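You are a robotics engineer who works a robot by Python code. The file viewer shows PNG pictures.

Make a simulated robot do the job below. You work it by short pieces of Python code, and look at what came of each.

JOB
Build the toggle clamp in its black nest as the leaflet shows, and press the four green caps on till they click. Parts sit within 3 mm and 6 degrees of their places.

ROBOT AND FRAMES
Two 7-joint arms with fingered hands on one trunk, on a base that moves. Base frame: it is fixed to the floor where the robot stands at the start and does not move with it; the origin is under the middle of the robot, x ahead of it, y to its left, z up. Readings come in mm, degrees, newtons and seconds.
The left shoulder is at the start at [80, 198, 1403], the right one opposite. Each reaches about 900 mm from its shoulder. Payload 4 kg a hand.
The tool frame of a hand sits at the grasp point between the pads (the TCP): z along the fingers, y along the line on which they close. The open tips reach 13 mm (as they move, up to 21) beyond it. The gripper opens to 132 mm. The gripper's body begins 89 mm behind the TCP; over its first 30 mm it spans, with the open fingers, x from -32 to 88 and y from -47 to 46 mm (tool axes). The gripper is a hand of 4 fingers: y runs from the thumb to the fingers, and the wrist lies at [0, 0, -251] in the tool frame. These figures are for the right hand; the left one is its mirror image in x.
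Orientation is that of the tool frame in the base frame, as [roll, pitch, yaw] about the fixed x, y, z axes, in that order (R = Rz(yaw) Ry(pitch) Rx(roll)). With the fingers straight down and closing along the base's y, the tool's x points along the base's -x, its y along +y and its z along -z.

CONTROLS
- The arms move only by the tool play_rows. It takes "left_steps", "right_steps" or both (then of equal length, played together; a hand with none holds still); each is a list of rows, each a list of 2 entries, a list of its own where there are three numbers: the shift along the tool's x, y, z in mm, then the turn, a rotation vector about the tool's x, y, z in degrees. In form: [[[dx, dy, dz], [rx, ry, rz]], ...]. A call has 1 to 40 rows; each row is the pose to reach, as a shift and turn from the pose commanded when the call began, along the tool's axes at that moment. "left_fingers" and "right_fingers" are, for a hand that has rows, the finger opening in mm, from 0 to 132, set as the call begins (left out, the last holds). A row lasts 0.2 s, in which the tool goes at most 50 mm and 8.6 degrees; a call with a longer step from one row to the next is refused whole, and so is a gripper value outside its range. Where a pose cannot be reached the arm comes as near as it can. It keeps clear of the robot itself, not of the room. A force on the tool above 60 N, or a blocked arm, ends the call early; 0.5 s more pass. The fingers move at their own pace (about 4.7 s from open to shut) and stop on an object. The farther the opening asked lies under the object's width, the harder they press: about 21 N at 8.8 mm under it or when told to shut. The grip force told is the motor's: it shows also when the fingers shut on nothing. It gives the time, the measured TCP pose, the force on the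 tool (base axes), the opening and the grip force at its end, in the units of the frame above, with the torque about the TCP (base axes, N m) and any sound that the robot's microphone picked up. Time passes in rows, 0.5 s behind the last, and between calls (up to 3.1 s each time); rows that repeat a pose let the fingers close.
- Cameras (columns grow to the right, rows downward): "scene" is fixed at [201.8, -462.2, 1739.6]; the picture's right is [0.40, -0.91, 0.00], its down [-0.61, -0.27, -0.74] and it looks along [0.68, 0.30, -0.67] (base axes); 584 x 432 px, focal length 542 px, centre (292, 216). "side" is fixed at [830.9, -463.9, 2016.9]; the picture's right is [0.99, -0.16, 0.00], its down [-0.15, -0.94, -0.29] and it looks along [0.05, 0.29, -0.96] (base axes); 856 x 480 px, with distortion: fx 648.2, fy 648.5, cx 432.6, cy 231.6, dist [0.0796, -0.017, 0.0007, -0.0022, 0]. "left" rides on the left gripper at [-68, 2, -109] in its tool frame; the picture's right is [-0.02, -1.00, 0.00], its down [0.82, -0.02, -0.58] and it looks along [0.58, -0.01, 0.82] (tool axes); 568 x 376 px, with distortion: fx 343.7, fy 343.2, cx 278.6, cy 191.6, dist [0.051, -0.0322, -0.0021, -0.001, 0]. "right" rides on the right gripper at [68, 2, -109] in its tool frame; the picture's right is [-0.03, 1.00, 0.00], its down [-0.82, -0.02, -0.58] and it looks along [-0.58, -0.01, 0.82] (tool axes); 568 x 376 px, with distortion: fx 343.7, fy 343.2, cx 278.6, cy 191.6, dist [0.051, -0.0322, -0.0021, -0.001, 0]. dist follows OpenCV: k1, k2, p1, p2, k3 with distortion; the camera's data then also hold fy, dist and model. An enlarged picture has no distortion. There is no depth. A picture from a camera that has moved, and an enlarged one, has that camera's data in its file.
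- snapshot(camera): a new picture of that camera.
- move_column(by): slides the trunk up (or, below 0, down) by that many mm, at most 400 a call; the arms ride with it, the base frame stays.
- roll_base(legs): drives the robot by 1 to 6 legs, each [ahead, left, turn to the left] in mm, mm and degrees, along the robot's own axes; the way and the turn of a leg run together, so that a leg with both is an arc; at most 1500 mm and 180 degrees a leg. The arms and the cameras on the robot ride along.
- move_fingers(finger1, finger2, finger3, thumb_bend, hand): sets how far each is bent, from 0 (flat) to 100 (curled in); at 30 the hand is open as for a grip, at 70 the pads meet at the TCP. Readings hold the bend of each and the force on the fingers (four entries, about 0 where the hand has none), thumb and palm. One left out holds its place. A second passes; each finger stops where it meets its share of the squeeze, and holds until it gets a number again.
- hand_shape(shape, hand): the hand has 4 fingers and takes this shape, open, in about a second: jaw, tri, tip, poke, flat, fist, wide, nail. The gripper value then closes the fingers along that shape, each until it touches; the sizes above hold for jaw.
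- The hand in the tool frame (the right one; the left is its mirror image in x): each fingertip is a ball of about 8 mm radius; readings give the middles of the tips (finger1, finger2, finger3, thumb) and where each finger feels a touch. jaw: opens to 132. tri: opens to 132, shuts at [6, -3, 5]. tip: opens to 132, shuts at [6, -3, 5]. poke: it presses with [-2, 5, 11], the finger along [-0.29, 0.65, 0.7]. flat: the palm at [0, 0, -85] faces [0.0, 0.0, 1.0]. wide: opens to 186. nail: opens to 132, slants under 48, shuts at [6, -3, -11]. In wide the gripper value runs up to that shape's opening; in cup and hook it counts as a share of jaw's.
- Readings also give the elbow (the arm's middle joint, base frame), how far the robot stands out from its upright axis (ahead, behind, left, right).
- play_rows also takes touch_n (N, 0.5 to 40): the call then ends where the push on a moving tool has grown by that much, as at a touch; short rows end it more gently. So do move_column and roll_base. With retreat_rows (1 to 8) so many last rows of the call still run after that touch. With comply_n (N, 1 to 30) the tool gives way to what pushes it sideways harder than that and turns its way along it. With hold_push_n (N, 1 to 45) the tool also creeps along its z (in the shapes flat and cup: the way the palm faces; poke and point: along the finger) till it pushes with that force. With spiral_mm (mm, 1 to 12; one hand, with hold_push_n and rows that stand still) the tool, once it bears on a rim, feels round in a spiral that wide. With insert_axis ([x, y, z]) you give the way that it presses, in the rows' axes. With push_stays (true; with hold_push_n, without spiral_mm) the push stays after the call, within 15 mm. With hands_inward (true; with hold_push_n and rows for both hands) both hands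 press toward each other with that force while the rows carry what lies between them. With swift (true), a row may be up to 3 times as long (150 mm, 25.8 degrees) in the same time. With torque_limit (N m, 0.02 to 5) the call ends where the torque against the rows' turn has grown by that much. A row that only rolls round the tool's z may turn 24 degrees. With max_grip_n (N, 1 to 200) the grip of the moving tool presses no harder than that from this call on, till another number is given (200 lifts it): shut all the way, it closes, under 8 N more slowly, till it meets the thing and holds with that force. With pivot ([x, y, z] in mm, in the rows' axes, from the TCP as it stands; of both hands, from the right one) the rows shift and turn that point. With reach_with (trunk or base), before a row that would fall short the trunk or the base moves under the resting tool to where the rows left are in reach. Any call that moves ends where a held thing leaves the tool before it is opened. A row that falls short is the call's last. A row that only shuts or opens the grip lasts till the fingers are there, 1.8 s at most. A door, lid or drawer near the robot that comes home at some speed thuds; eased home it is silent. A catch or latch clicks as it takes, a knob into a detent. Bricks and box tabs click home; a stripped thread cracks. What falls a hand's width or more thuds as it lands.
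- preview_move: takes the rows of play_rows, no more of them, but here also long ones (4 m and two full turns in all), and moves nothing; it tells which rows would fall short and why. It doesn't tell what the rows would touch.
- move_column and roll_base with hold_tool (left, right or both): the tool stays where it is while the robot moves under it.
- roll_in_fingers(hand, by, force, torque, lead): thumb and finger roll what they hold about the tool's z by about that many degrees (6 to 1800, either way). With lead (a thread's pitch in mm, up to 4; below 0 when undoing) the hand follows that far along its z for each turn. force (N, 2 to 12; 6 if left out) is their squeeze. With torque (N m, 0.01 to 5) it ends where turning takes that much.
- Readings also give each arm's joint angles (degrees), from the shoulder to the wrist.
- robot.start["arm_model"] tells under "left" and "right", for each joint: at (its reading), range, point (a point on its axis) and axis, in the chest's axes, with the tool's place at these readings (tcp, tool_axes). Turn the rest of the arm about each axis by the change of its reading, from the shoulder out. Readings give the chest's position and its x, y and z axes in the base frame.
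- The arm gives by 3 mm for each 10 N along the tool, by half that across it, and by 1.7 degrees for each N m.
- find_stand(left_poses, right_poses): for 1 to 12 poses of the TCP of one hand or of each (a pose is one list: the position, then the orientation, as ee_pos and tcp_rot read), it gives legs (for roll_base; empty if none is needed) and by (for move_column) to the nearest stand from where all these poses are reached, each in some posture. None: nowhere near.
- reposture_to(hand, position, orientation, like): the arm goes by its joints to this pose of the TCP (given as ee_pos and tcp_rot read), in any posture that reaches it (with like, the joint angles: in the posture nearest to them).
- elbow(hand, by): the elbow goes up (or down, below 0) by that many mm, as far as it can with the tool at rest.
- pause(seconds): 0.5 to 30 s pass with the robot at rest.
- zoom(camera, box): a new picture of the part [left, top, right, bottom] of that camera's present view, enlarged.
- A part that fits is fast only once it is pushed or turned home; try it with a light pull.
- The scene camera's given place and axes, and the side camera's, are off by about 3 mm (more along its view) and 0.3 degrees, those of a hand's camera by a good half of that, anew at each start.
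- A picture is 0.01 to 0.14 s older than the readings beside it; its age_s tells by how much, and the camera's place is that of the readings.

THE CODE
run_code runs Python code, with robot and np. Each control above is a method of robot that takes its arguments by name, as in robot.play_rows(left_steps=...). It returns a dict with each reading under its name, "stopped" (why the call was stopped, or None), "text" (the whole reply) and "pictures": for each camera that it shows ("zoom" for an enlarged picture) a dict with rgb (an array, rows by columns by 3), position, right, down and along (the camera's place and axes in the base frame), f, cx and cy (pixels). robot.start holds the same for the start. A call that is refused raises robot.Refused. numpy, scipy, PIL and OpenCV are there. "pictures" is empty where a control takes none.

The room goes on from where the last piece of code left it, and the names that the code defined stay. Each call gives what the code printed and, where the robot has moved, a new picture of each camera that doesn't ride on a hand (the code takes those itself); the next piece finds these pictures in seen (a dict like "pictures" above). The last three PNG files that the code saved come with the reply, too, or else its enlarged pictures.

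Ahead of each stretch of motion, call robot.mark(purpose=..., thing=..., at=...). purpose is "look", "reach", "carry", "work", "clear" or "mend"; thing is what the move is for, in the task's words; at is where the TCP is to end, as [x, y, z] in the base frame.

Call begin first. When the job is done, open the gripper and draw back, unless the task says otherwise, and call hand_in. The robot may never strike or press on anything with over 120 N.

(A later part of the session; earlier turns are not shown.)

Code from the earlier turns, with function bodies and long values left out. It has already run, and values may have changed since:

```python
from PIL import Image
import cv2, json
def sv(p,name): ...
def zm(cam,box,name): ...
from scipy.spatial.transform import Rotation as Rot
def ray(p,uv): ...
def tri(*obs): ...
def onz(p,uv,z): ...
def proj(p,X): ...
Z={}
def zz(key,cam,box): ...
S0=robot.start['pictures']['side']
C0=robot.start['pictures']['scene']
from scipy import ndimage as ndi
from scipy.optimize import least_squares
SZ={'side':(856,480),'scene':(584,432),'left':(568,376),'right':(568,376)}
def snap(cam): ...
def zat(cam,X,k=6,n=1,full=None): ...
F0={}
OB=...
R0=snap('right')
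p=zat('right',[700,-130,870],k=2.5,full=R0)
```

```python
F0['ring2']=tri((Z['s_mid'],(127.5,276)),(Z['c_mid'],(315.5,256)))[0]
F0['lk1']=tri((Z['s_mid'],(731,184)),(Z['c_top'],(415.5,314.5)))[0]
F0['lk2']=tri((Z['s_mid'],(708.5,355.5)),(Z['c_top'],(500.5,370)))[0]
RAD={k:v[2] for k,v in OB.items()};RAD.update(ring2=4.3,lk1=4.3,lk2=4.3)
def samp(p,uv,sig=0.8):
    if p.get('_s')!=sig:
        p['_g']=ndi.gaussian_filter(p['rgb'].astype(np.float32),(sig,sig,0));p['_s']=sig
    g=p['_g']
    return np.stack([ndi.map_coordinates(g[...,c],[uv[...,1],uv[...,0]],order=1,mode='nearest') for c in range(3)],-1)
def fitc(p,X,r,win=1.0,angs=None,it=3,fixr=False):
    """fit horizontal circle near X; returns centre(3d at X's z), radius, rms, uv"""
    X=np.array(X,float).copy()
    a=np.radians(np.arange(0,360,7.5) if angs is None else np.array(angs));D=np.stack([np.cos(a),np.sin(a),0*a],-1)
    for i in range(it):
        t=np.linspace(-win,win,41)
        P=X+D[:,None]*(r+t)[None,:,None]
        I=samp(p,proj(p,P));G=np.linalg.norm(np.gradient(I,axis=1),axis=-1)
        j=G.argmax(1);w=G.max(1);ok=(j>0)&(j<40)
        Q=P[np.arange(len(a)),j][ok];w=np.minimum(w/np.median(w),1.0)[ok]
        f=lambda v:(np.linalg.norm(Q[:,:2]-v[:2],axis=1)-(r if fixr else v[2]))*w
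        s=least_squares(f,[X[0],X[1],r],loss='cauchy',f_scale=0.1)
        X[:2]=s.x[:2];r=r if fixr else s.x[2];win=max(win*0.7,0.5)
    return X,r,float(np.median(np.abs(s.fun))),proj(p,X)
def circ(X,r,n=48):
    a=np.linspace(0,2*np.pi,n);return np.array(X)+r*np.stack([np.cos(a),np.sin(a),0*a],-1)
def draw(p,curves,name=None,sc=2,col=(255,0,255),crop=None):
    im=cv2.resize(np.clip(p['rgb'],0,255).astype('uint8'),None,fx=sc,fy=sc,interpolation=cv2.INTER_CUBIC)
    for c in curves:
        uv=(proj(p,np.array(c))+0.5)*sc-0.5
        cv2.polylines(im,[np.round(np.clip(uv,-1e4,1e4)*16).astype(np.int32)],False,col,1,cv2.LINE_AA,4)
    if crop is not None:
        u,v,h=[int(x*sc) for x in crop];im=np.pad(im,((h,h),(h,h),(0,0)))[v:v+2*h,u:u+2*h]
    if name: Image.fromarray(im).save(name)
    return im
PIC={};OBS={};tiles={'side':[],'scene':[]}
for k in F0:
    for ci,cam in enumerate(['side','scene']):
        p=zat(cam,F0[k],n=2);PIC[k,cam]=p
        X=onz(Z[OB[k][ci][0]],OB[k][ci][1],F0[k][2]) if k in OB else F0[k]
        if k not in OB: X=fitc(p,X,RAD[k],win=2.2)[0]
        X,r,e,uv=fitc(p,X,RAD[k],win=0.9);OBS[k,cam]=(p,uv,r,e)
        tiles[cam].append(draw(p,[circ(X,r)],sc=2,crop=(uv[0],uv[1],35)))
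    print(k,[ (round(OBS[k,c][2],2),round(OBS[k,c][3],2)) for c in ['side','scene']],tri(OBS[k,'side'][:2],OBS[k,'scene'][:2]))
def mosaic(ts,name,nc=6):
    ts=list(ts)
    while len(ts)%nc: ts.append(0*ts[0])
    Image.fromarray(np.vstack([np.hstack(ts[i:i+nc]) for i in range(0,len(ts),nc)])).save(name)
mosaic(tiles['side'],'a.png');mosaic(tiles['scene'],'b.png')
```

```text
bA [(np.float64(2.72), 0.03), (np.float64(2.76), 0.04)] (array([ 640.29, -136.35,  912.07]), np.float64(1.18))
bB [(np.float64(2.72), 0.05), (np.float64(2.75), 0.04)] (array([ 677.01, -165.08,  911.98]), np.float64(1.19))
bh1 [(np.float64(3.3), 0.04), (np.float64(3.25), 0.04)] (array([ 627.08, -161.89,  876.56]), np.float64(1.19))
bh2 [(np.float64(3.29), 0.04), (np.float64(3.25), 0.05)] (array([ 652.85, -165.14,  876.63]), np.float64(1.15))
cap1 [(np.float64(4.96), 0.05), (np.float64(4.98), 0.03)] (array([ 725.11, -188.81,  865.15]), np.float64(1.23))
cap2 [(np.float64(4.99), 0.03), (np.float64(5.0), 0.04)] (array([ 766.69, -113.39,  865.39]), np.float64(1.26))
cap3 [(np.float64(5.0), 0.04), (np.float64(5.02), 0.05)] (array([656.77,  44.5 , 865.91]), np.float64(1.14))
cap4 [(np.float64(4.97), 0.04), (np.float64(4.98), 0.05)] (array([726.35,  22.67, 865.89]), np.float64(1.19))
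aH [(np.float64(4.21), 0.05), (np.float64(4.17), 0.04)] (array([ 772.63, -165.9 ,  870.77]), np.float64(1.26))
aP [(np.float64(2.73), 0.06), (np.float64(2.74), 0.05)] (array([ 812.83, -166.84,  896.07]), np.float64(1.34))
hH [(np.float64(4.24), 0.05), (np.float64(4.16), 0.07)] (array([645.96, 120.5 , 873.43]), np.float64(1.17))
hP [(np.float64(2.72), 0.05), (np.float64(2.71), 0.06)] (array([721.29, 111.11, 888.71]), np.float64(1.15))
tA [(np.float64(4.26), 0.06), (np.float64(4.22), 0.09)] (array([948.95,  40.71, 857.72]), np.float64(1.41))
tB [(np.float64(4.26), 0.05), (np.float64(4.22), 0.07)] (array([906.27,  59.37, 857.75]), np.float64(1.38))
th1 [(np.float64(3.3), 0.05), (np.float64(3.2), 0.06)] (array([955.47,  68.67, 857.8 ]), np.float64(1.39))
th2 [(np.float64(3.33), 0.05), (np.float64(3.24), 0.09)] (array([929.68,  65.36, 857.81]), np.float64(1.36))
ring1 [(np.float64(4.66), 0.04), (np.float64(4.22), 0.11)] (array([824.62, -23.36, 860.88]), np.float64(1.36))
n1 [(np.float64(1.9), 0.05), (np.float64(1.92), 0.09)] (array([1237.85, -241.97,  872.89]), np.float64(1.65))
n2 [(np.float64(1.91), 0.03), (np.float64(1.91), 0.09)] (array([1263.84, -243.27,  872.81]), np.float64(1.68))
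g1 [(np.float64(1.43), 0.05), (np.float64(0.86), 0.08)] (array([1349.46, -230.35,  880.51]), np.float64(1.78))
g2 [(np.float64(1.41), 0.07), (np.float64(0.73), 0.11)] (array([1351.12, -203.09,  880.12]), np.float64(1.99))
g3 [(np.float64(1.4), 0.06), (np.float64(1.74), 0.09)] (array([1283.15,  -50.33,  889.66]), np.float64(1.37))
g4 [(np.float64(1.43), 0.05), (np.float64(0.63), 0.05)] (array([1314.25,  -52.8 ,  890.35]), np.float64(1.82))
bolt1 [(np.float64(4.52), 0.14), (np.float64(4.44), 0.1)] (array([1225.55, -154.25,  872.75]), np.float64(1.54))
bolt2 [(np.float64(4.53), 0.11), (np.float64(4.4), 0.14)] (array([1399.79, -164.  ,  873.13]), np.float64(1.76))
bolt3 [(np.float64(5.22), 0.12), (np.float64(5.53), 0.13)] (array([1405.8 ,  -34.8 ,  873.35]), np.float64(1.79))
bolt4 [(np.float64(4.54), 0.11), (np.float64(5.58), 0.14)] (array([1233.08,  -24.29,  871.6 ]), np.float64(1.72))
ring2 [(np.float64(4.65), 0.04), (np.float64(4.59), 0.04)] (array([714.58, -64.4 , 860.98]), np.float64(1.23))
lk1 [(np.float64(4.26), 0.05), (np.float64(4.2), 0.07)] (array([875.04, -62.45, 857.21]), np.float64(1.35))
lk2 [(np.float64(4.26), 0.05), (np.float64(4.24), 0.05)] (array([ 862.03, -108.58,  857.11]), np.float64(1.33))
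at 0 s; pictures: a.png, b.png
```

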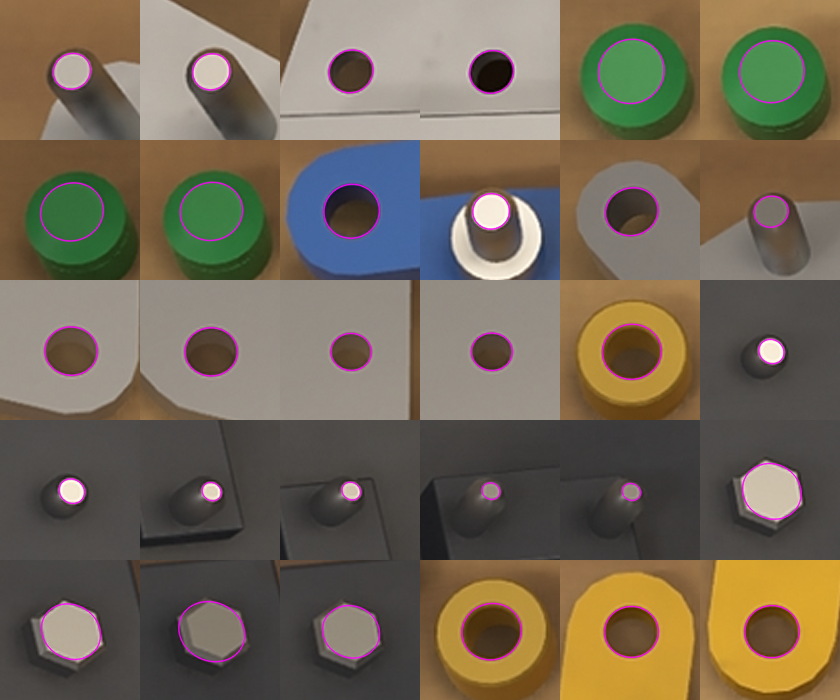

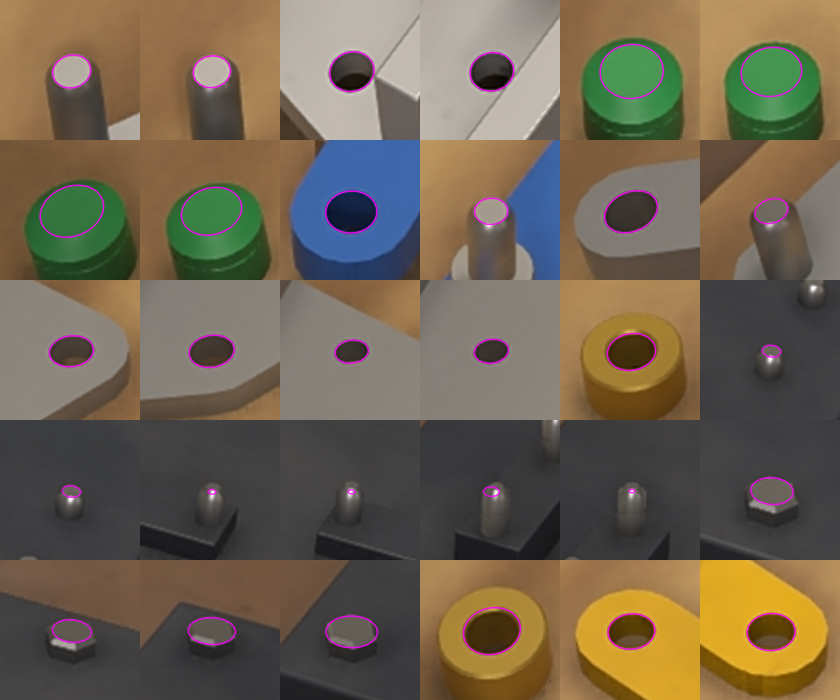

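```python
tl=[]
for k in ['bA','bB','bh1','bh2','cap2','cap3','cap4','aH','aP','ring1','ring2','lk1','lk2','hH','hP','tA','tB']:
    u,v=proj(R0,F0[k])
    if not(0<u<568 and 0<v<372): continue
    p=zat('right',F0[k],n=2,full=R0)
    r=OBS[k,'side'][2]
    X,r1,e,uv=fitc(p,F0[k],r,win=3,fixr=True,it=4)
    X,r1,e,uv=fitc(p,X,r,win=1)
    OBS[k,'r0']=(p,uv,r1,e)
    print(k,X-F0[k],round(r1,2),round(e,2))
    tl.append(draw(p,[circ(X,r1),circ(F0[k],0.3)],sc=2,crop=(uv[0],uv[1],45)))
mosaic(tl,'a.png',5)
def rect(p,O,ang,z,xr,yr,s=6,name=None,grid=10):
    c,sn=np.cos(np.radians(ang)),np.sin(np.radians(ang))
    xs=np.arange(xr[0],xr[1],1/s);ys=np.arange(yr[1],yr[0],-1/s)
    x,y=np.meshgrid(xs,ys);P=np.stack([O[0]+c*x-sn*y,O[1]+sn*x+c*y,0*x+z],-1)
    im=np.ascontiguousarray(np.clip(samp(p,proj(p,P),0.5),0,255).astype('uint8'));ov=im.copy()
    for gx in range(int(np.ceil(xr[0]/grid))*grid,int(xr[1]),grid):
        u=int(round((gx-xr[0])*s));cv2.line(ov,(u,0),(u,9999),(0,255,255),1);cv2.putText(im,str(gx),(u+1,10),0,0.35,(255,255,255));cv2.putText(ov,str(gx),(u+1,10),0,0.35,(255,255,255))
    for gy in range(int(np.ceil(yr[0]/grid))*grid,int(yr[1]),grid):
        v=int(round((yr[1]-gy)*s));cv2.line(ov,(0,v),(9999,v),(0,255,255),1);cv2.putText(im,str(gy),(1,v-1),0,0.35,(255,255,255));cv2.putText(ov,str(gy),(1,v-1),0,0.35,(255,255,255))
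    im=cv2.addWeighted(im,0.75,ov,0.25,0)
    if name: Image.fromarray(im).save(name)
    return im
def ang(a,b): d=np.array(b)-np.array(a);return float(np.degrees(np.arctan2(d[1],d[0])))
print('base ang',ang(F0['bh1'],F0['bh2']),'nest',ang(F0['n1'],F0['n2']),ang(F0['bolt1'],F0['bolt2']),'top',ang(F0['th1'],F0['th2']),'link',ang(F0['lk2'],F0['lk1']))
for n,a,b in [('bar1',(86,296),(216,280)),('bar2',(85,325),(234,291)),('bar3',(376,287),(346,108)),('bar4',(377,316),(365,117)),('fl1',(71,346),(226,349)),('fl2',(70,367),(240,358)),('fl3',(420,335),(384,135)),('fl4',(421,356),(397,142)),('fl2b',(88,388),(244,399)),('fl4b',(434,376),(399,184))]:
    X,e=tri((Z['s_base'],a),(Z['c_base'],b));F0[n]=X;print(n,X,e)
for n,a,b in [('tf1',(338,91),(122,174)),('tf2',(342,104),(133,178)),('tf3',(583,27),(202,43)),('tf4',(587,40),(213,46))]:
    X,e=tri((Z['s_top'],a),(Z['c_top'],b));F0[n]=X;print(n,X,e)
def sidez(k): return onz(*OBS[k,'side'][:2],F0[k][2])
i1=rect(Z['s_arm'],sidez('aH'),-7.2,F0['aH'][2],(-20,200),(-55,35),s=5)
i2=rect(Z['s_han'],sidez('hH'),-7.2,F0['hH'][2],(-20,200),(-45,25),s=5)
Image.fromarray(np.vstack([i1,i2])).save('b.png')
i1=rect(Z['s_base'],sidez('bh1'),-7.2,F0['bh1'][2],(-25,80),(-40,45),s=5)
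i2=rect(Z['s_top'],sidez('th1'),ang(F0['th1'],F0['th2']),F0['th1'][2],(-25,80),(-40,45),s=5)
Image.fromarray(np.hstack([i1,i2])).save('c.png')
```

```text
bA [-0.7   1.96  0.  ] 2.74 0.04
bB [-1.18  2.24  0.  ] 2.72 0.04
bh1 [-0.83  2.06  0.  ] 3.31 0.03
bh2 [-1.04  2.23  0.  ] 3.28 0.04
cap2 [-1.08  2.9   0.  ] 4.93 0.07
cap3 [-0.93  2.82  0.  ] 4.97 0.05
cap4 [-2.12  0.36  0.  ] 5.29 0.05
aH [-1.07  3.02  0.  ] 4.19 0.03
ring1 [ 0.05 -0.09  0.  ] 4.62 0.05
ring2 [-2.25  2.45  0.  ] 4.19 0.07
lk1 [3.5  1.52 0.  ] 4.15 0.04
lk2 [ 0.61 -1.98  0.  ] 3.54 0.05
hH [-0.81 -0.56  0.  ] 4.21 0.12
hP [0.8  0.69 0.  ] 2.44 0.11
base ang -7.144227852188305 nest -2.9337808002655072 -3.190179300101787 top -172.65871436914023 link 74.31788154244201
bar1 [ 618.3  -172.67  897.58] 1.29
bar2 [ 617.32 -179.57  897.43] 1.0
bar3 [ 688.74 -181.01  895.75] 1.29
bar4 [ 688.17 -188.14  895.81] 1.1
fl1 [ 609.45 -179.29  876.69] 1.2
fl2 [ 608.66 -184.48  876.43] 1.17
fl3 [ 695.81 -190.1   876.44] 1.34
fl4 [ 695.39 -195.13  876.05] 1.11
fl2b [ 608.1  -184.68  853.05] 0.99
fl4b [ 695.23 -195.14  852.1 ] 1.11
tf1 [881.1   83.5  876.03] 1.4
tf2 [881.82  78.74 874.98] 1.62
tf3 [967.64  94.06 876.47] 1.41
tf4 [968.24  88.88 876.17] 1.65
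at 0 s; pictures: a.png, b.png, c.png
```

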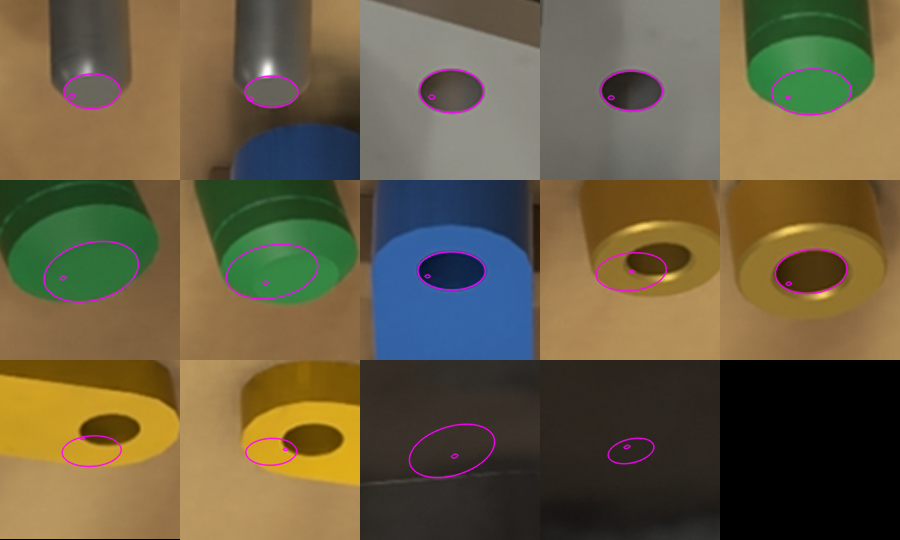

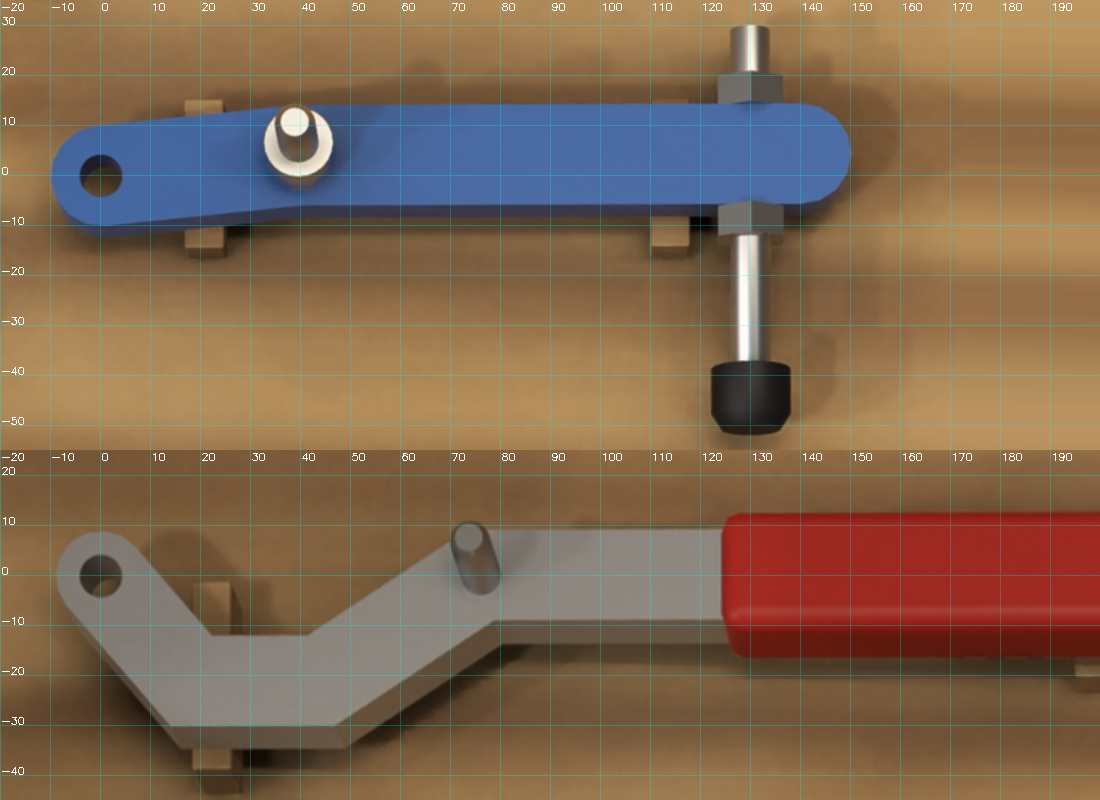

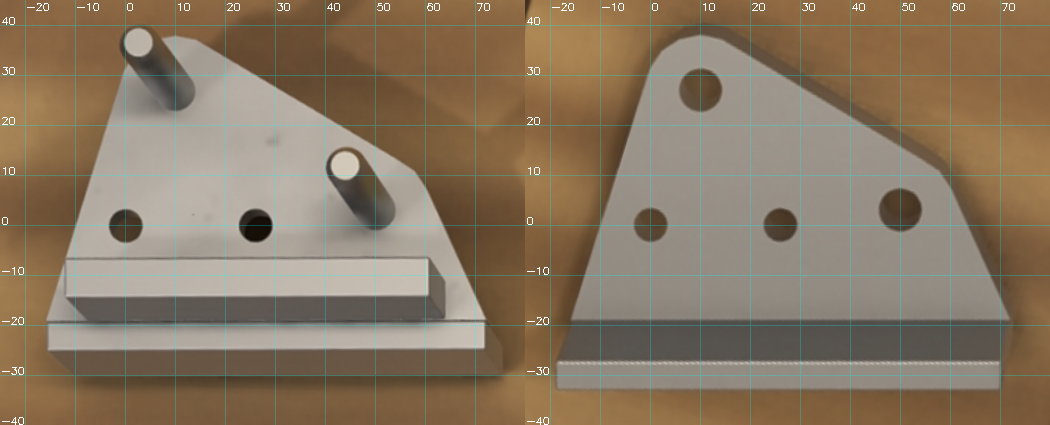

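```python
AM=robot.start['arm_model']
def fk(h,q,links=False):
    m=AM[h];R=np.eye(3);t=np.zeros(3);pts=[]
    for i in range(7):
        a=np.array(m['axis'][i]);a/=np.linalg.norm(a);p=np.array(m['point'][i])
        pts.append(R@p+t)
        Ri=Rot.from_rotvec(a*np.radians(q[i]-m['at'][i])).as_matrix()
        t=R@(p-Ri@p)+t;R=R@Ri
    T=R@np.array(m['tcp'])+t;Rt=R@np.array(m['tool_axes']).T
    return (T,Rt,np.array(pts)) if links else (T,Rt)
def rpy(r): return Rot.from_euler('xyz',r,degrees=True).as_matrix()
def Rz(a): return rpy([0,0,a])
def down(yaw): return rpy([180,0,yaw])
def ik(h,P,R,q0,stand):
    Rb=Rz(stand[2]);Pc=Rb.T@(np.array(P)-[stand[0],stand[1],stand[3]]);Rc=Rb.T@R
    lo,hi=np.array(AM[h]['range']).T;q0=np.clip(q0,lo+.1,hi-.1)
    def f(q):
        T,Rt=fk(h,q);return np.r_[T-Pc,300*Rot.from_matrix(Rt@Rc.T).as_rotvec(),0.01*(q-q0)]
    s=least_squares(f,q0,bounds=(lo,hi),max_nfev=60);return s.x,float(np.linalg.norm(s.fun[:6]))
L0=snap('left')
print('estop',tri((S0,(155,252)),(L0,(312,104))))
print('col foot',onz(L0,(305,175),290),onz(L0,(397,175),290))
poses=[[650,-180,895,180,0,173],[1265,-258,890,180,0,177],[860,-175,875,180,0,173],[1335,-215,890,180,0,177],[760,105,875,180,0,173],[1295,-125,895,180,0,267],[925,86,875,180,0,7],[657,44,865,180,0,173],[1265,-258,990,180,0,177],[760,105,960,180,0,173]]
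print(robot.find_stand(left_poses=poses))
stand=[1120,-540,86.7,1401]
q=np.array(AM['left']['at'])
for ps in poses:
    qq,e=ik('left',ps[:3],rpy(ps[3:]),q,stand);print(ps,qq.round(0),round(e,1))
def arc(p,leg,n=20):
    out=[]
    for s in np.linspace(0,1,n):
        th=np.radians(leg[2])*s;a,l=leg[0]*s,leg[1]*s
        d=np.array([a,l]) if abs(th)<1e-9 else np.array([[np.sin(th),-(1-np.cos(th))],[1-np.cos(th),np.sin(th)]])/th@[a,l]
        out.append(np.r_[p[:2]+Rz(p[2])[:2,:2]@d,p[2]+leg[2]*s])
    return np.array(out)
pa=arc(np.array([2.3,-.3,0]),[70,-1215,86.7]);print(pa[-1])
ims=[]
for p in [S0,L0,R0,C0]:
    xs,ys=np.meshgrid(np.arange(-600,1800,5.),np.arange(400,-1400,-5.));P=np.stack([xs,ys,0*xs],-1)
    q_=dict(p);q_['dist']=None;uv=proj(q_,P);ok=((P-p['position'])@p['along']>0)&(uv[...,0]>0)&(uv[...,1]>0)&(uv[...,0]<p['rgb'].shape[1])&(uv[...,1]<p['rgb'].shape[0])
    im=np.ascontiguousarray((samp(q_,uv)*ok[...,None]).astype('uint8'))
    for s in pa[::3]:
        c=np.array([[275,240],[-275,240],[-275,-240],[275,-240]])@Rz(s[2])[:2,:2].T+s[:2]
        cv2.polylines(im,[np.stack([(c[:,0]+600)/5,(400-c[:,1])/5],-1).astype(np.int32)],True,(0,255,0),1)
    ims.append(im)
mosaic(ims,'a.png',2)
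```

```text
estop (array([145.82, 127.16, 257.32]), np.float64(0.54))
col foot [-50.01 133.35 290.  ] [ -43.89 -125.21  290.  ]
{'stopped': None, 'text': 'legs: [[900.0, -600.0, 0.0], [0.0, 0.0, 30.0]]\nby: -100.0', 'legs': [[900.0, -600.0, 0.0], [0.0, 0.0, 30.0]], 'by': -100.0, 'pictures': {}}
[650, -180, 895, 180, 0, 173] [  49.  -12.   44.   72.   47. -130.   -6.] 0.0
[1265, -258, 890, 180, 0, 177] [ -57.  -17.   55.   61.   42. -123.  100.] 0.0
[860, -175, 875, 180, 0, 173] [  17.  -36.   50.   86.   43. -124.   22.] 0.0
[1335, -215, 890, 180, 0, 177] [ -57.    5.   44.   47.   39. -117.   96.] 0.0
[760, 105, 875, 180, 0, 173] [ 20.  53.   1.  24.  27. -92.   4.] 0.0
[1295, -125, 895, 180, 0, 267] [ -45.    8.   49.   35.   37. -112.  172.] 0.0
[925, 86, 875, 180, 0, 7] [ 13.  78. -26.   2.  34. -61. 172.] 108.5
[657, 44, 865, 180, 0, 173] [ 32.  43.   9.  28.  29. -96.  -6.] 0.0
[1265, -258, 990, 180, 0, 177] [ -57.  -20.   69.   63.   59. -147.  116.] 0.0
[760, 105, 960, 180, 0, 173] [  20.   40.   20.   34.   39. -116.   15.] 0.0
[ 805.2  -758.31   86.7 ]
at 0 s; pictures: scene, side, a.png
```

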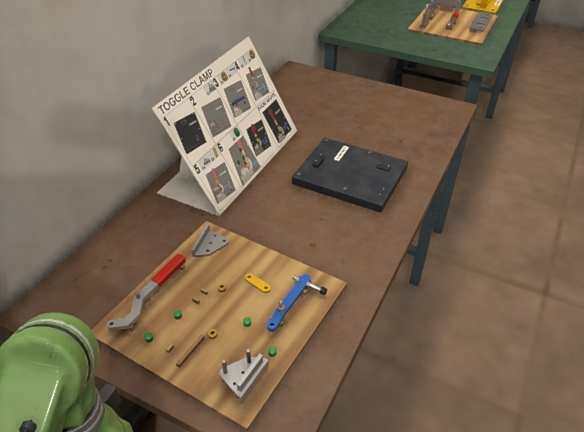

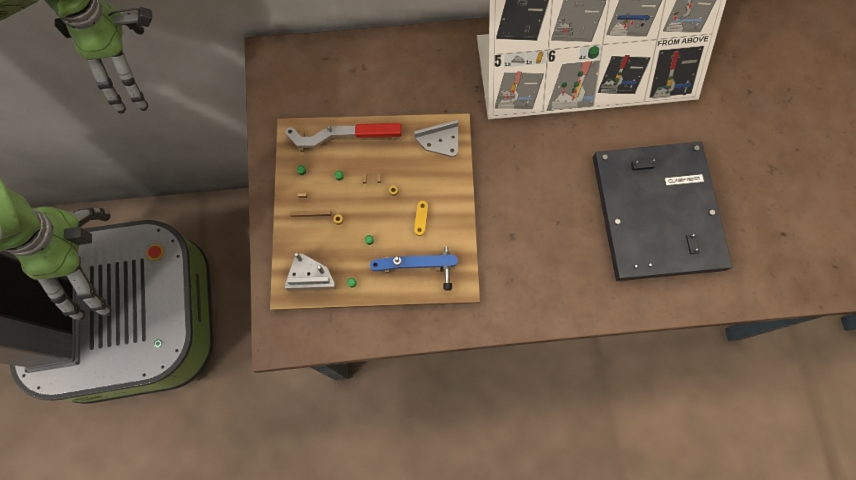

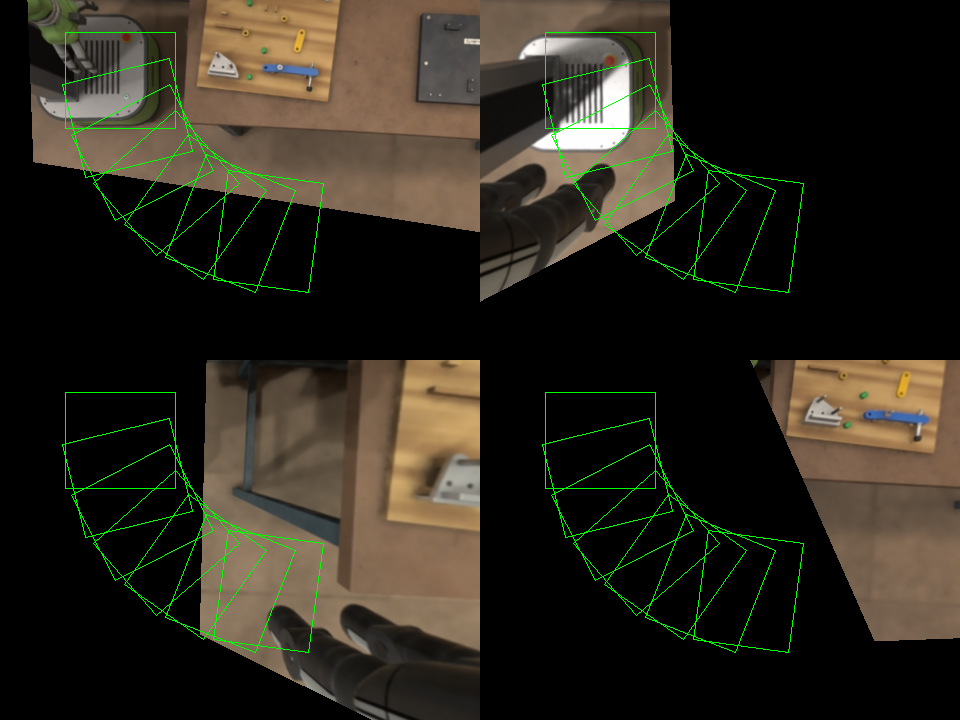

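```python
ST=dict(robot.start)
def pose(h,r=None):
    r=r or ST;return np.array(r[h+'_ee_pos'],float),rpy(r[h+'_tcp_rot'])
def rows_from(P0,R0_,Ps,Rs):
    return [[(R0_.T@(np.array(P)-P0)).round(3).tolist(),np.degrees(Rot.from_matrix(R0_.T@R).as_rotvec()).round(3).tolist()] for P,R in zip(Ps,Rs)]
def prev_at(stand,seq,h='left'):
    cur=ST['robot x, y, heading'];Rr=Rz(cur[2]-stand[2])
    Ps=[Rr@(np.array(s[:3],float)-[stand[0],stand[1],0])+[cur[0],cur[1],0] for s in seq];Rs=[Rr@(down(s[3]) if np.isscalar(s[3]) else s[3]) for s in seq]
    return robot.preview_move(**{h+'_steps':rows_from(*pose(h),Ps,Rs)})
seq=[[650,-180,960,173],[760,105,930,173],[760,105,875,173],[760,105,940,173],[1050,-100,950,220],[1295,-125,935,267],[1295,-125,895,267]]
for st in [[1120,-530,86.7],[1100,-510,86.7],[1080,-520,86.7],[1150,-500,86.7],[1060,-500,86.7]]:
    print(st,prev_at(st,seq)['text'])
    q=np.array(AM['left']['at'])
    for s in seq:
        q,e=ik('left',s[:3],down(s[3]),q,st+[1401])
        if s in (seq[2],seq[5],seq[6]):print('   ',q.round(0),round(e,1))
```

```text
[1120, -530, 86.7] left hand would fall short: row 6, 7 (row 6: the arm would meet the other arm; short by 71.0 mm and 14.0 degrees; no clear posture reaches the last pose from here; it does with the base -71.0 mm ahead and -71.0 to the left; it does with the tool turned by [-11.0, 11.0, 0.0] degrees about the base axes; with reach_with the robot looks for a place from which the rows are in reach)
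left fingertips at the last pose, as now bent (base frame): [[434.0, -79.0, 890.0], [398.0, -79.0, 890.0], [399.0, -227.0, 890.0], [435.0, -227.0, 890.0]]
    [ 20.  48.  -0.  35.  31. -99.   6.] 0.0
    [ -46.    3.   71.   17.   36. -110.  172.] 0.0
    [ -46.    4.   64.   17.   32. -103.  169.] 0.0
[1100, -510, 86.7] left hand would fall short: row 6, 7 (row 6: the arm would meet the other arm; short by 112.0 mm and 22.0 degrees; no clear posture reaches the last pose from here; it does with the base -71.0 mm ahead and -71.0 to the left; it does with the tool turned by [-21.0, 21.0, 0.0] degrees about the base axes; with reach_with the robot looks for a place from which the rows are in reach)
left fingertips at the last pose, as now bent (base frame): [[415.0, -100.0, 890.0], [379.0, -100.0, 890.0], [380.0, -248.0, 890.0], [416.0, -248.0, 890.0]]
    [  19.   37.    4.   47.   35. -108.   12.] 0.0
    [ -49.    5.   77.    4.   32. -103.  172.] 0.0
    [-49.   7.  70.   5.  30. -97. 169.] 0.0
[1080, -520, 86.7] left hand would fall short: row 6, 7 (row 6: the arm would meet the other arm; short by 122.0 mm and 24.0 degrees; no clear posture reaches the last pose from here; it does with the base -71.0 mm ahead and -71.0 to the left; it does with the tool turned by [-21.0, 21.0, 0.0] degrees about the base axes; with reach_with the robot looks for a place from which the rows are in reach)
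left fingertips at the last pose, as now bent (base frame): [[426.0, -119.0, 890.0], [390.0, -120.0, 890.0], [391.0, -268.0, 890.0], [427.0, -267.0, 890.0]]
    [  17.   39.    4.   45.   34. -107.   14.] 0.0
    [ -50.   13.   69.    3.   32. -102.  172.] 0.0
    [-50.  15.  61.   4.  29. -96. 169.] 0.0
[1150, -500, 86.7] left hand would fall short: row 6, 7 (row 6: the arm would meet the other arm; short by 66.0 mm and 13.0 degrees; no clear posture reaches the last pose from here; it does with the base -100.0 mm ahead and 0.0 to the left; it does with the tool turned by [-30.0, 0.0, 0.0] degrees about the base axes; with reach_with the robot looks for a place from which the rows are in reach)
left fingertips at the last pose, as now bent (base frame): [[402.0, -51.0, 890.0], [366.0, -51.0, 890.0], [367.0, -199.0, 890.0], [403.0, -199.0, 890.0]]
    [  24.   39.    4.   44.   34. -106.    6.] 0.0
    [ -47.  -12.   85.   17.   35. -109.  172.] 0.0
    [ -47.  -10.   78.   17.   32. -103.  169.] 0.0
[1060, -500, 86.7] left hand would fall short: row 6, 7 (row 6: the arm would meet the other arm; short by 151.0 mm and 29.0 degrees; no clear posture reaches the last pose from here; it does with the base 100.0 mm ahead and 0.0 to the left; it does with the tool turned by [0.0, -30.0, 0.0] degrees about the base axes; with reach_with the robot looks for a place from which the rows are in reach)
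left fingertips at the last pose, as now bent (base frame): [[408.0, -140.0, 890.0], [372.0, -141.0, 890.0], [373.0, -289.0, 890.0], [409.0, -288.0, 890.0]]
    [  15.   30.    9.   53.   37. -113.   18.] 0.0
    [ -52.   14.   68.    2.   32. -100.  172.] 10.3
    [-53.  17.  60.   3.  29. -95. 172.] 0.0
at 0 s; pictures: scene, side
```

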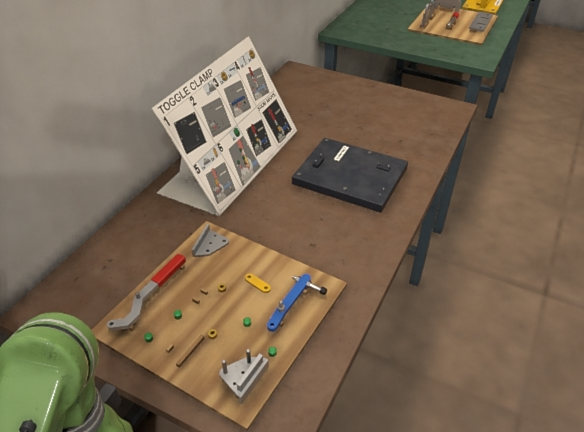

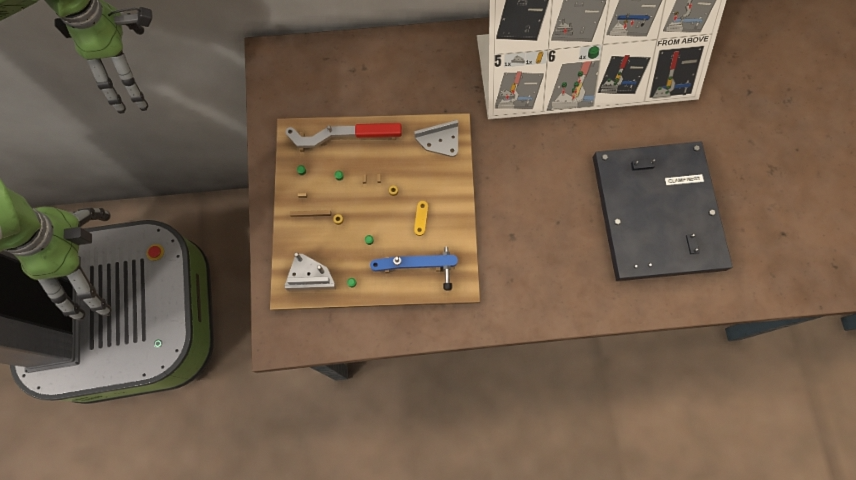

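```python
def stand_for(S,h):
    c=np.array(S)-Rz(h)[:2,:2]@[78.5,197.4];return [c[0],c[1],h]
seq=[[650,-180,960,173],[650,-180,895,173],[950,-170,950,175],[1265,-258,890,177],[860,-175,940,173],[860,-175,875,173],[1335,-215,930,177],[760,105,930,173],[760,105,875,173],[760,105,940,173],[1050,-100,950,220],[1295,-125,930,267],[1295,-125,895,267],[925,86,940,187],[925,86,875,187],[1100,-100,950,90],[1265,-265,930,-3],[657,44,865,90]]
for S in [(930,-440),(950,-430),(920,-450),(980,-420)]:
    st=stand_for(S,45);print(np.round(st),prev_at(st,seq)['text'].split('\n')[0])
```

```text
Traceback (most recent call last):
  File "code13", line 6, in <module>
    st=stand_for(S,45);print(np.round(st),prev_at(st,seq)['text'].split('\n')[0])
                                          ~~~~~~~^^^^^^^^
  File "code12", line 10, in prev_at
    return robot.preview_move(**{h+'_steps':rows_from(*pose(h),Ps,Rs)})
           ~~~~~~~~~~~~~~~~~~^^^^^^^^^^^^^^^^^^^^^^^^^^^^^^^^^^^^^^^^^^
Refused: row 14 goes too far
at 0 s; pictures: scene, side
```

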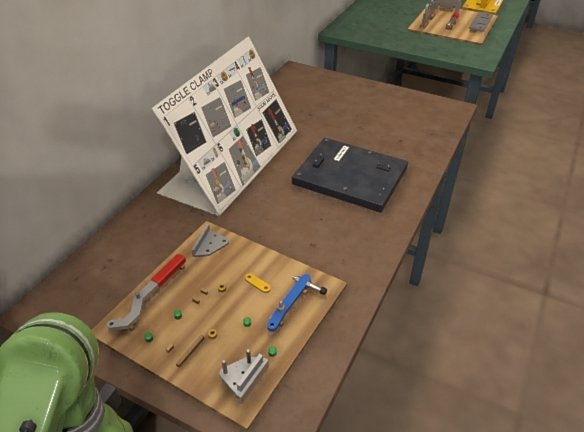

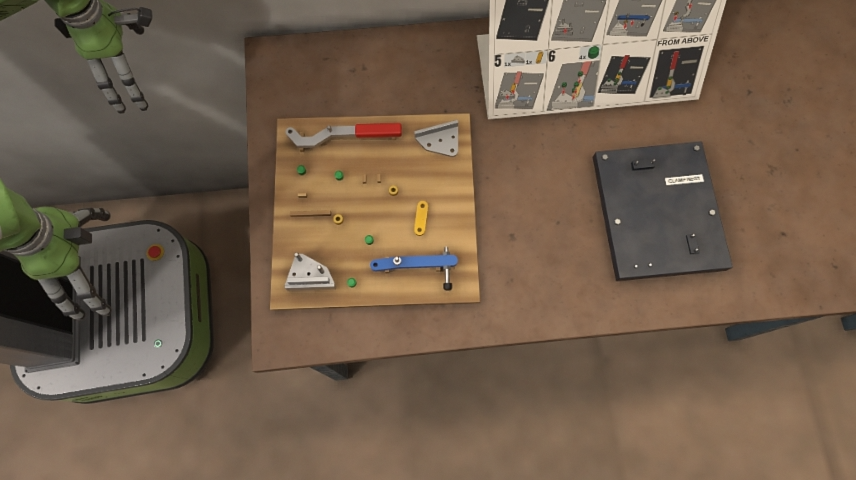

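```python
for S in [(930,-440),(950,-430),(920,-450),(980,-420)]:
    st=stand_for(S,45);print(np.round(st))
    for sq in (seq[:7],seq[7:13],seq[13:]): print('   ',prev_at(st,sq)['text'].split('\n')[0])
st=stand_for((940,-435),45)
tgt=np.array([1272,-220,895.])
for P,yaw,tilt in [([1340,-440,930],287,25),([1350,-450,950],290,20),([1340,-430,910],287,35),([1369,-484,1000],290,10)]:
    R=down(yaw)@rpy([0,-tilt,0]);cam=np.array(P)+R@[68,2,-109];d=R.T@(tgt-cam)
    q,e=ik('right',P,R,np.array(AM['right']['at']),st+[1401])
    print(P,'cam',cam,'wrist',P+R@[0,0,-251],'ang',np.degrees(np.arctan2(-d[0],d[2])).round(),np.degrees(np.arcsin(d[1]/np.linalg.norm(d))).round(),np.linalg.norm(d).round(),q.round(),round(e,1),prev_at(st,[P+[R]],'right')['text'].split('\n')[0])
```

```text
[1014. -635.   45.]
    left hand would fall short: row 1, 2 (row 1: the arm would meet the robot's body; short by 371.0 mm and 39.0 degrees; another posture of the arm reaches the last pose; with reach_with the robot looks for a place from which the rows are in reach)
    every row is in reach
    left hand would fall short: row 4, 5 (row 4: joint 3, 7 at its end (1 is at the shoulder); short by 81.0 mm and 92.0 degrees; another posture of the arm reaches the last pose; with reach_with the robot looks for a place from which the rows are in reach)
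[1034. -625.   45.]
    left hand would fall short: row 1, 2 (row 1: the arm would meet the robot's body; short by 414.0 mm and 42.0 degrees; another posture of the arm reaches the last pose; with reach_with the robot looks for a place from which the rows are in reach)
    every row is in reach
    left hand would fall short: row 4, 5 (row 4: joint 3, 7 at its end (1 is at the shoulder); short by 81.0 mm and 92.0 degrees; another posture of the arm reaches the last pose; with reach_with the robot looks for a place from which the rows are in reach)
[1004. -645.   45.]
    left hand would fall short: row 1, 2 (row 1: the arm would meet the robot's body; short by 339.0 mm and 36.0 degrees; another posture of the arm reaches the last pose; with reach_with the robot looks for a place from which the rows are in reach)
    every row is in reach
    left hand would fall short: row 4, 5 (row 4: joint 3, 7 at its end (1 is at the shoulder); short by 80.0 mm and 91.0 degrees; another posture of the arm reaches the last pose; with reach_with the robot looks for a place from which the rows are in reach)
[1064. -615.   45.]
    left hand would fall short: row 1, 2 (row 1: the arm would meet the robot's body; short by 456.0 mm and 43.0 degrees; another posture of the arm reaches the last pose; with reach_with the robot looks for a place from which the rows are in reach)
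    every row is in reach
    left hand would fall short: row 4, 5 (row 4: joint 3, 7 at its end (1 is at the shoulder); short by 80.0 mm and 90.0 degrees; another posture of the arm reaches the last pose; with reach_with the robot looks for a place from which the rows are in reach)
[1340, -440, 930] cam [1369.57 -543.57 1000.05] wrist [1371.01 -541.44 1157.48] ang 48.0 -0.0 354.0 [ -4. -41.  41. 106. 164. 113.  -2.] 0.0 every row is in reach
[1350, -450, 950] cam [1382.73 -545.76 1029.17] wrist [1379.36 -530.67 1185.86] ang 49.0 -1.0 369.0 [ -4. -53.  66.  91. 159. 116.  -7.] 0.0 every row is in reach
[1340, -430, 910] cam [1372.65 -543.64  960.28] wrist [1382.09 -567.68 1115.61] ang 44.0 0.0 345.0 [ -1. -10. -12. 134. 164. 121.  -5.] 39.5 right hand would fall short: row 1 (row 1: joint 5 at its end (1 is at the shoulder); short by 33.0 mm and 15.0 degrees; another posture of the arm reaches the last pose; with reach_with the robot looks for a place from which the rows are in reach)
[1369, -484, 1000] cam [1396.5  -565.4  1095.54] wrist [1383.91 -524.96 1247.19] ang 51.0 -0.0 418.0 [ -4. -57.  79.  90. 138. 136. -19.] 0.0 every row is in reach
at 0 s; pictures: scene, side
```

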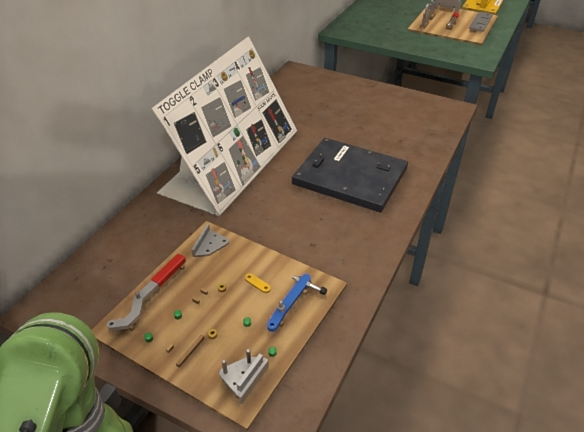

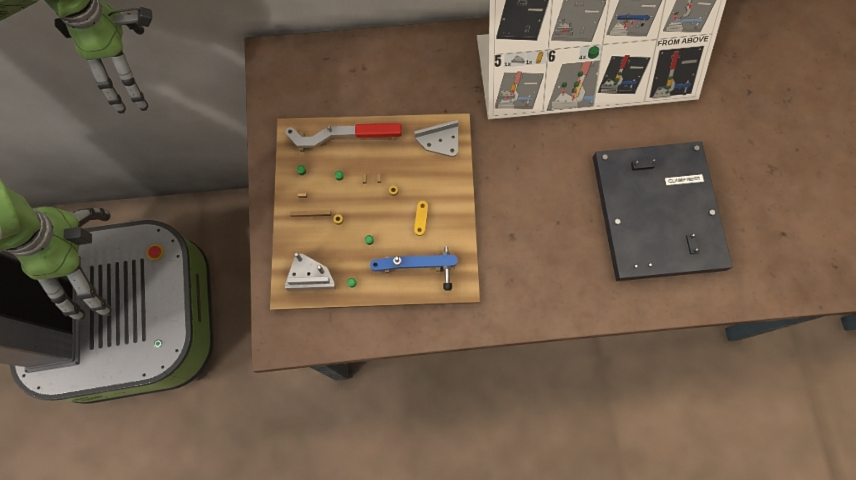

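```python
def rows_from(P0,R0_,Ps,Rs):
    out=[];pv=np.zeros(3)
    for P,R in zip(Ps,Rs):
        v=np.degrees(Rot.from_matrix(R0_.T@R).as_rotvec());n=np.linalg.norm(v)
        if n>1e-6:
            v2=v*(n-360)/n
            if np.linalg.norm(v2-pv)<np.linalg.norm(v-pv): v=v2
        pv=v;out.append([(R0_.T@(np.array(P)-P0)).round(3).tolist(),v.round(3).tolist()])
    return out
def sst(x): x=np.clip(x,0,1);return x*x*(3-2*x)
def yaw_of(R,near):
    y=np.degrees(np.arctan2(R[1,0],R[0,0]));return y+360*np.round((near-y)/360)
def swing(P0,R0_,y0,P1,y1,S,zc,up=0,dn=0,R1=None,vmax=42,wmax=7.6,acc=9,rmin=300):
    """rise by 'up' straight, curve round the shoulder at height zc, sink the last 'dn' straight"""
    P0=np.array(P0,float);P1=np.array(P1,float);S=np.array(S,float)
    t=np.linspace(0,1,1500);s=sst(t)
    xy=P0[:2]+s[:,None]*(P1[:2]-P0[:2])
    d0,d1=P0[:2]-S,P1[:2]-S;a0,a1=np.arctan2(d0[1],d0[0]),np.arctan2(d1[1],d1[0]);r0,r1=np.linalg.norm(d0),np.linalg.norm(d1)
    a=a0+s*(a1-a0);pol=S+(r0+s*(r1-r0))[:,None]*np.stack([np.cos(a),np.sin(a)],-1)
    for w in np.linspace(0,1,11):
        c=xy*(1-w)+w*pol
        if np.linalg.norm(c-S,axis=1).min()>=min(rmin,r0,r1)-1: break
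    za,zb=P0[2]+up,P1[2]+dn
    e=lambda x:1-(1-np.clip(x,0,1))**2
    z=za+(zb-za)*s if zc is None else zc+(za-zc)*(1-e(t/0.25))+(zb-zc)*(1-e((1-t)/0.25))
    Q=np.c_[c,z,s]
    k=np.linspace(0,1,100)[:,None]
    if up: Q=np.r_[np.r_[P0,0]+k*[0,0,up,0],Q]
    if dn: Q=np.r_[Q,np.r_[P1,1]+(1-k)*[0,0,dn,0]]
    R1=down(y1) if R1 is None else R1
    e0=Rot.from_matrix(down(y0).T@R0_).as_rotvec();e1=Rot.from_matrix(down(y1).T@R1).as_rotvec()
    turn=np.hypot(y1-y0,np.degrees(np.linalg.norm(e1-e0)))
    ds=np.maximum(np.linalg.norm(np.diff(Q[:,:3],axis=0),axis=1),np.diff(Q[:,3])*turn*vmax/wmax)+1e-9
    L=np.r_[0,np.cumsum(ds)]
    for n in range(1,200):
        i=np.arange(n);v=np.minimum(vmax,np.minimum(acc*(i+0.8),acc*(n-i-0.3)))
        if v.sum()>=L[-1]: break
    l=np.cumsum(v)/v.sum()*L[-1]
    W=np.stack([np.interp(l,L,Q[:,j]) for j in range(4)],-1)
    return list(W[:,:3]),[down(y0+u*(y1-y0))@Rot.from_rotvec(e0+u*(e1-e0)).as_matrix() for u in W[:,3]]
S=(935,-440);st=stand_for(S,45)
Pl=Rz(45)@(pose('left')[0]-[2.3,-.3,0])+[st[0],st[1],0]
def pv_chain(chain):
    P,y=Pl,225;sq=[]
    for c in chain:
        Ps,Rs=swing(P,down(y),y,c[:3],c[3],S,950);n=len(Ps)
        sq+=[list(Ps[i])+[Rs[i]] for i in list(range(2,n-1,3))+[n-1]];P,y=c[:3],c[3];print(n,end=' ')
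    print(prev_at(st,sq)['text'].split('\n')[0])
pv_chain([[650,-180,895,173],[1265,-258,890,177],[860,-175,875,173],[1335,-215,890,177]])
pv_chain([[760,105,875,173],[1295,-125,895,267]])
pv_chain([[925,86,875,187],[1265,-265,920,-3],[868,-85,865,74],[1290,-190,910,87]])
print(st)
def leg_to(p,q):
    th=np.radians(q[2]-p[2]);d=Rz(p[2])[:2,:2].T@(np.array(q[:2])-p[:2])
    V=np.eye(2) if abs(th)<1e-9 else np.array([[np.sin(th),-(1-np.cos(th))],[1-np.cos(th),np.sin(th)]])/th
    return [float(x) for x in np.linalg.solve(V,d)]+[float(q[2]-p[2])]
p0=np.array([2.3,-.3,0]);via=np.array([330,-640,24])
legs=[leg_to(p0,via),leg_to(via,st)];print(legs)
pa=np.r_[arc(p0,legs[0]),arc(via,legs[1])];print(np.linalg.norm(pa[:,:2]-[593,-272],axis=1).min(),pa[:,1].min())
```

```text
18 21 17 18 every row is in reach
18 20 every row is in reach
15 30 17 17 every row is in reach
[np.float64(1019.0749962830805), np.float64(-635.0907609293685), 45]
[[188.9159643956255, -698.9523995088764, 24.0], [573.8721448610928, -388.4210217346989, 21.0]]
395.76663667847237 -669.245901617839
at 0 s; pictures: scene, side
```

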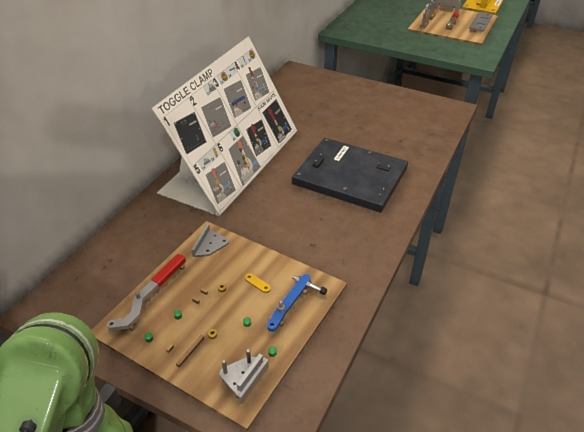

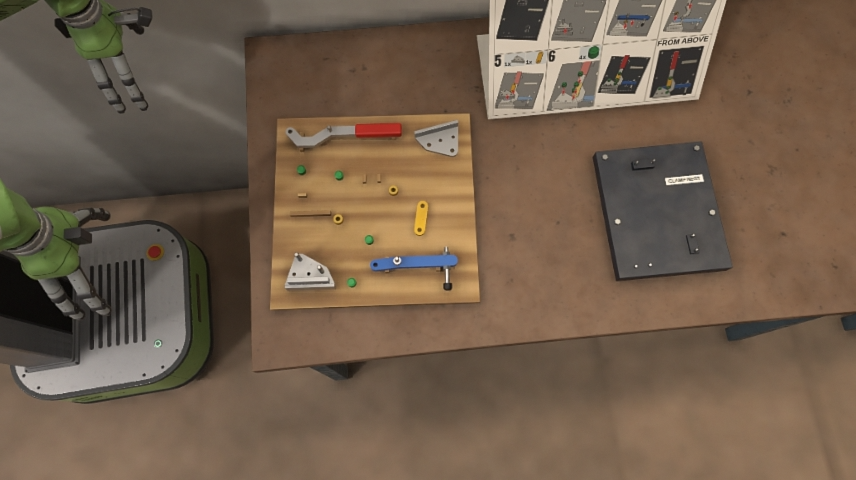

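```python
robot.mark(purpose='reach',thing='base plate of the toggle clamp',at=[float(x) for x in Pl.round()])
r=robot.roll_base(legs=[[round(x,1) for x in l] for l in legs]);ST.update(r);print(r['text'])
L1=snap('left');R1=snap('right');sv(L1,'a.png');sv(R1,'b.png')
```

```text
time: 7.7
left_ee_pos: [1149.7, -203.9, 1002.5]
left_tcp_rot: [180.0, 0.1, -135.2]
left_contact_force: [-0.8, 0.2, 0.2]
left_torque: [-0.01, -0.02, -0.02]
left_finger_gap: 131.8
left_grasp_force: 0.1
left_shape: jaw
left_bend: [30.0, 30.0, 30.0, 30.0]
left_finger forces: [0.0, 0.0, 0.0, 0.1, 0.0, 0.1]
left_fingertips: [[-18.3, 73.9, 4.5], [18.2, 74.0, 5.4], [17.5, -74.3, 5.6], [-18.3, -73.7, 5.1]]
left_joint angles: [3.6, -41.4, 82.6, 70.6, 58.4, -145.8, 144.8]
left_elbow: [954.9, -426.2, 1175.0]
right_ee_pos: [1373.5, -489.9, 1054.4]
right_tcp_rot: [-179.8, 0.0, -135.3]
right_contact_force: [-0.2, 0.0, 0.6]
right_torque: [0.01, 0.02, -0.01]
right_finger_gap: 131.9
right_grasp_force: 0.0
right_shape: jaw
right_bend: [30.0, 30.0, 30.0, 30.0]
right_finger forces: [0.0, 0.0, 0.0, 0.1, 0.0, 0.0]
right_fingertips: [[17.5, 73.3, 4.6], [-18.3, 74.1, 5.2], [-18.0, -73.3, 4.5], [18.1, -73.4, 5.5]]
right_joint angles: [-11.0, -53.4, 92.2, 79.1, 106.1, 163.6, 27.1]
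right_elbow: [1214.4, -727.3, 1194.5]
trunk travel left (down, up): [-812.0, 28.0]
robot x, y, heading: [1019.8, -644.7, 44.8]
stands out: [497.0, 275.0, 302.0, 285.0]
chest position: [1016.8, -642.6, 1402.4]
chest axes: [[0.7106, 0.7036, 0.0005], [-0.7036, 0.7106, -0.0009], [-0.001, 0.0003, 1.0]]
at 8 s; pictures: scene, side, a.png, b.png
```

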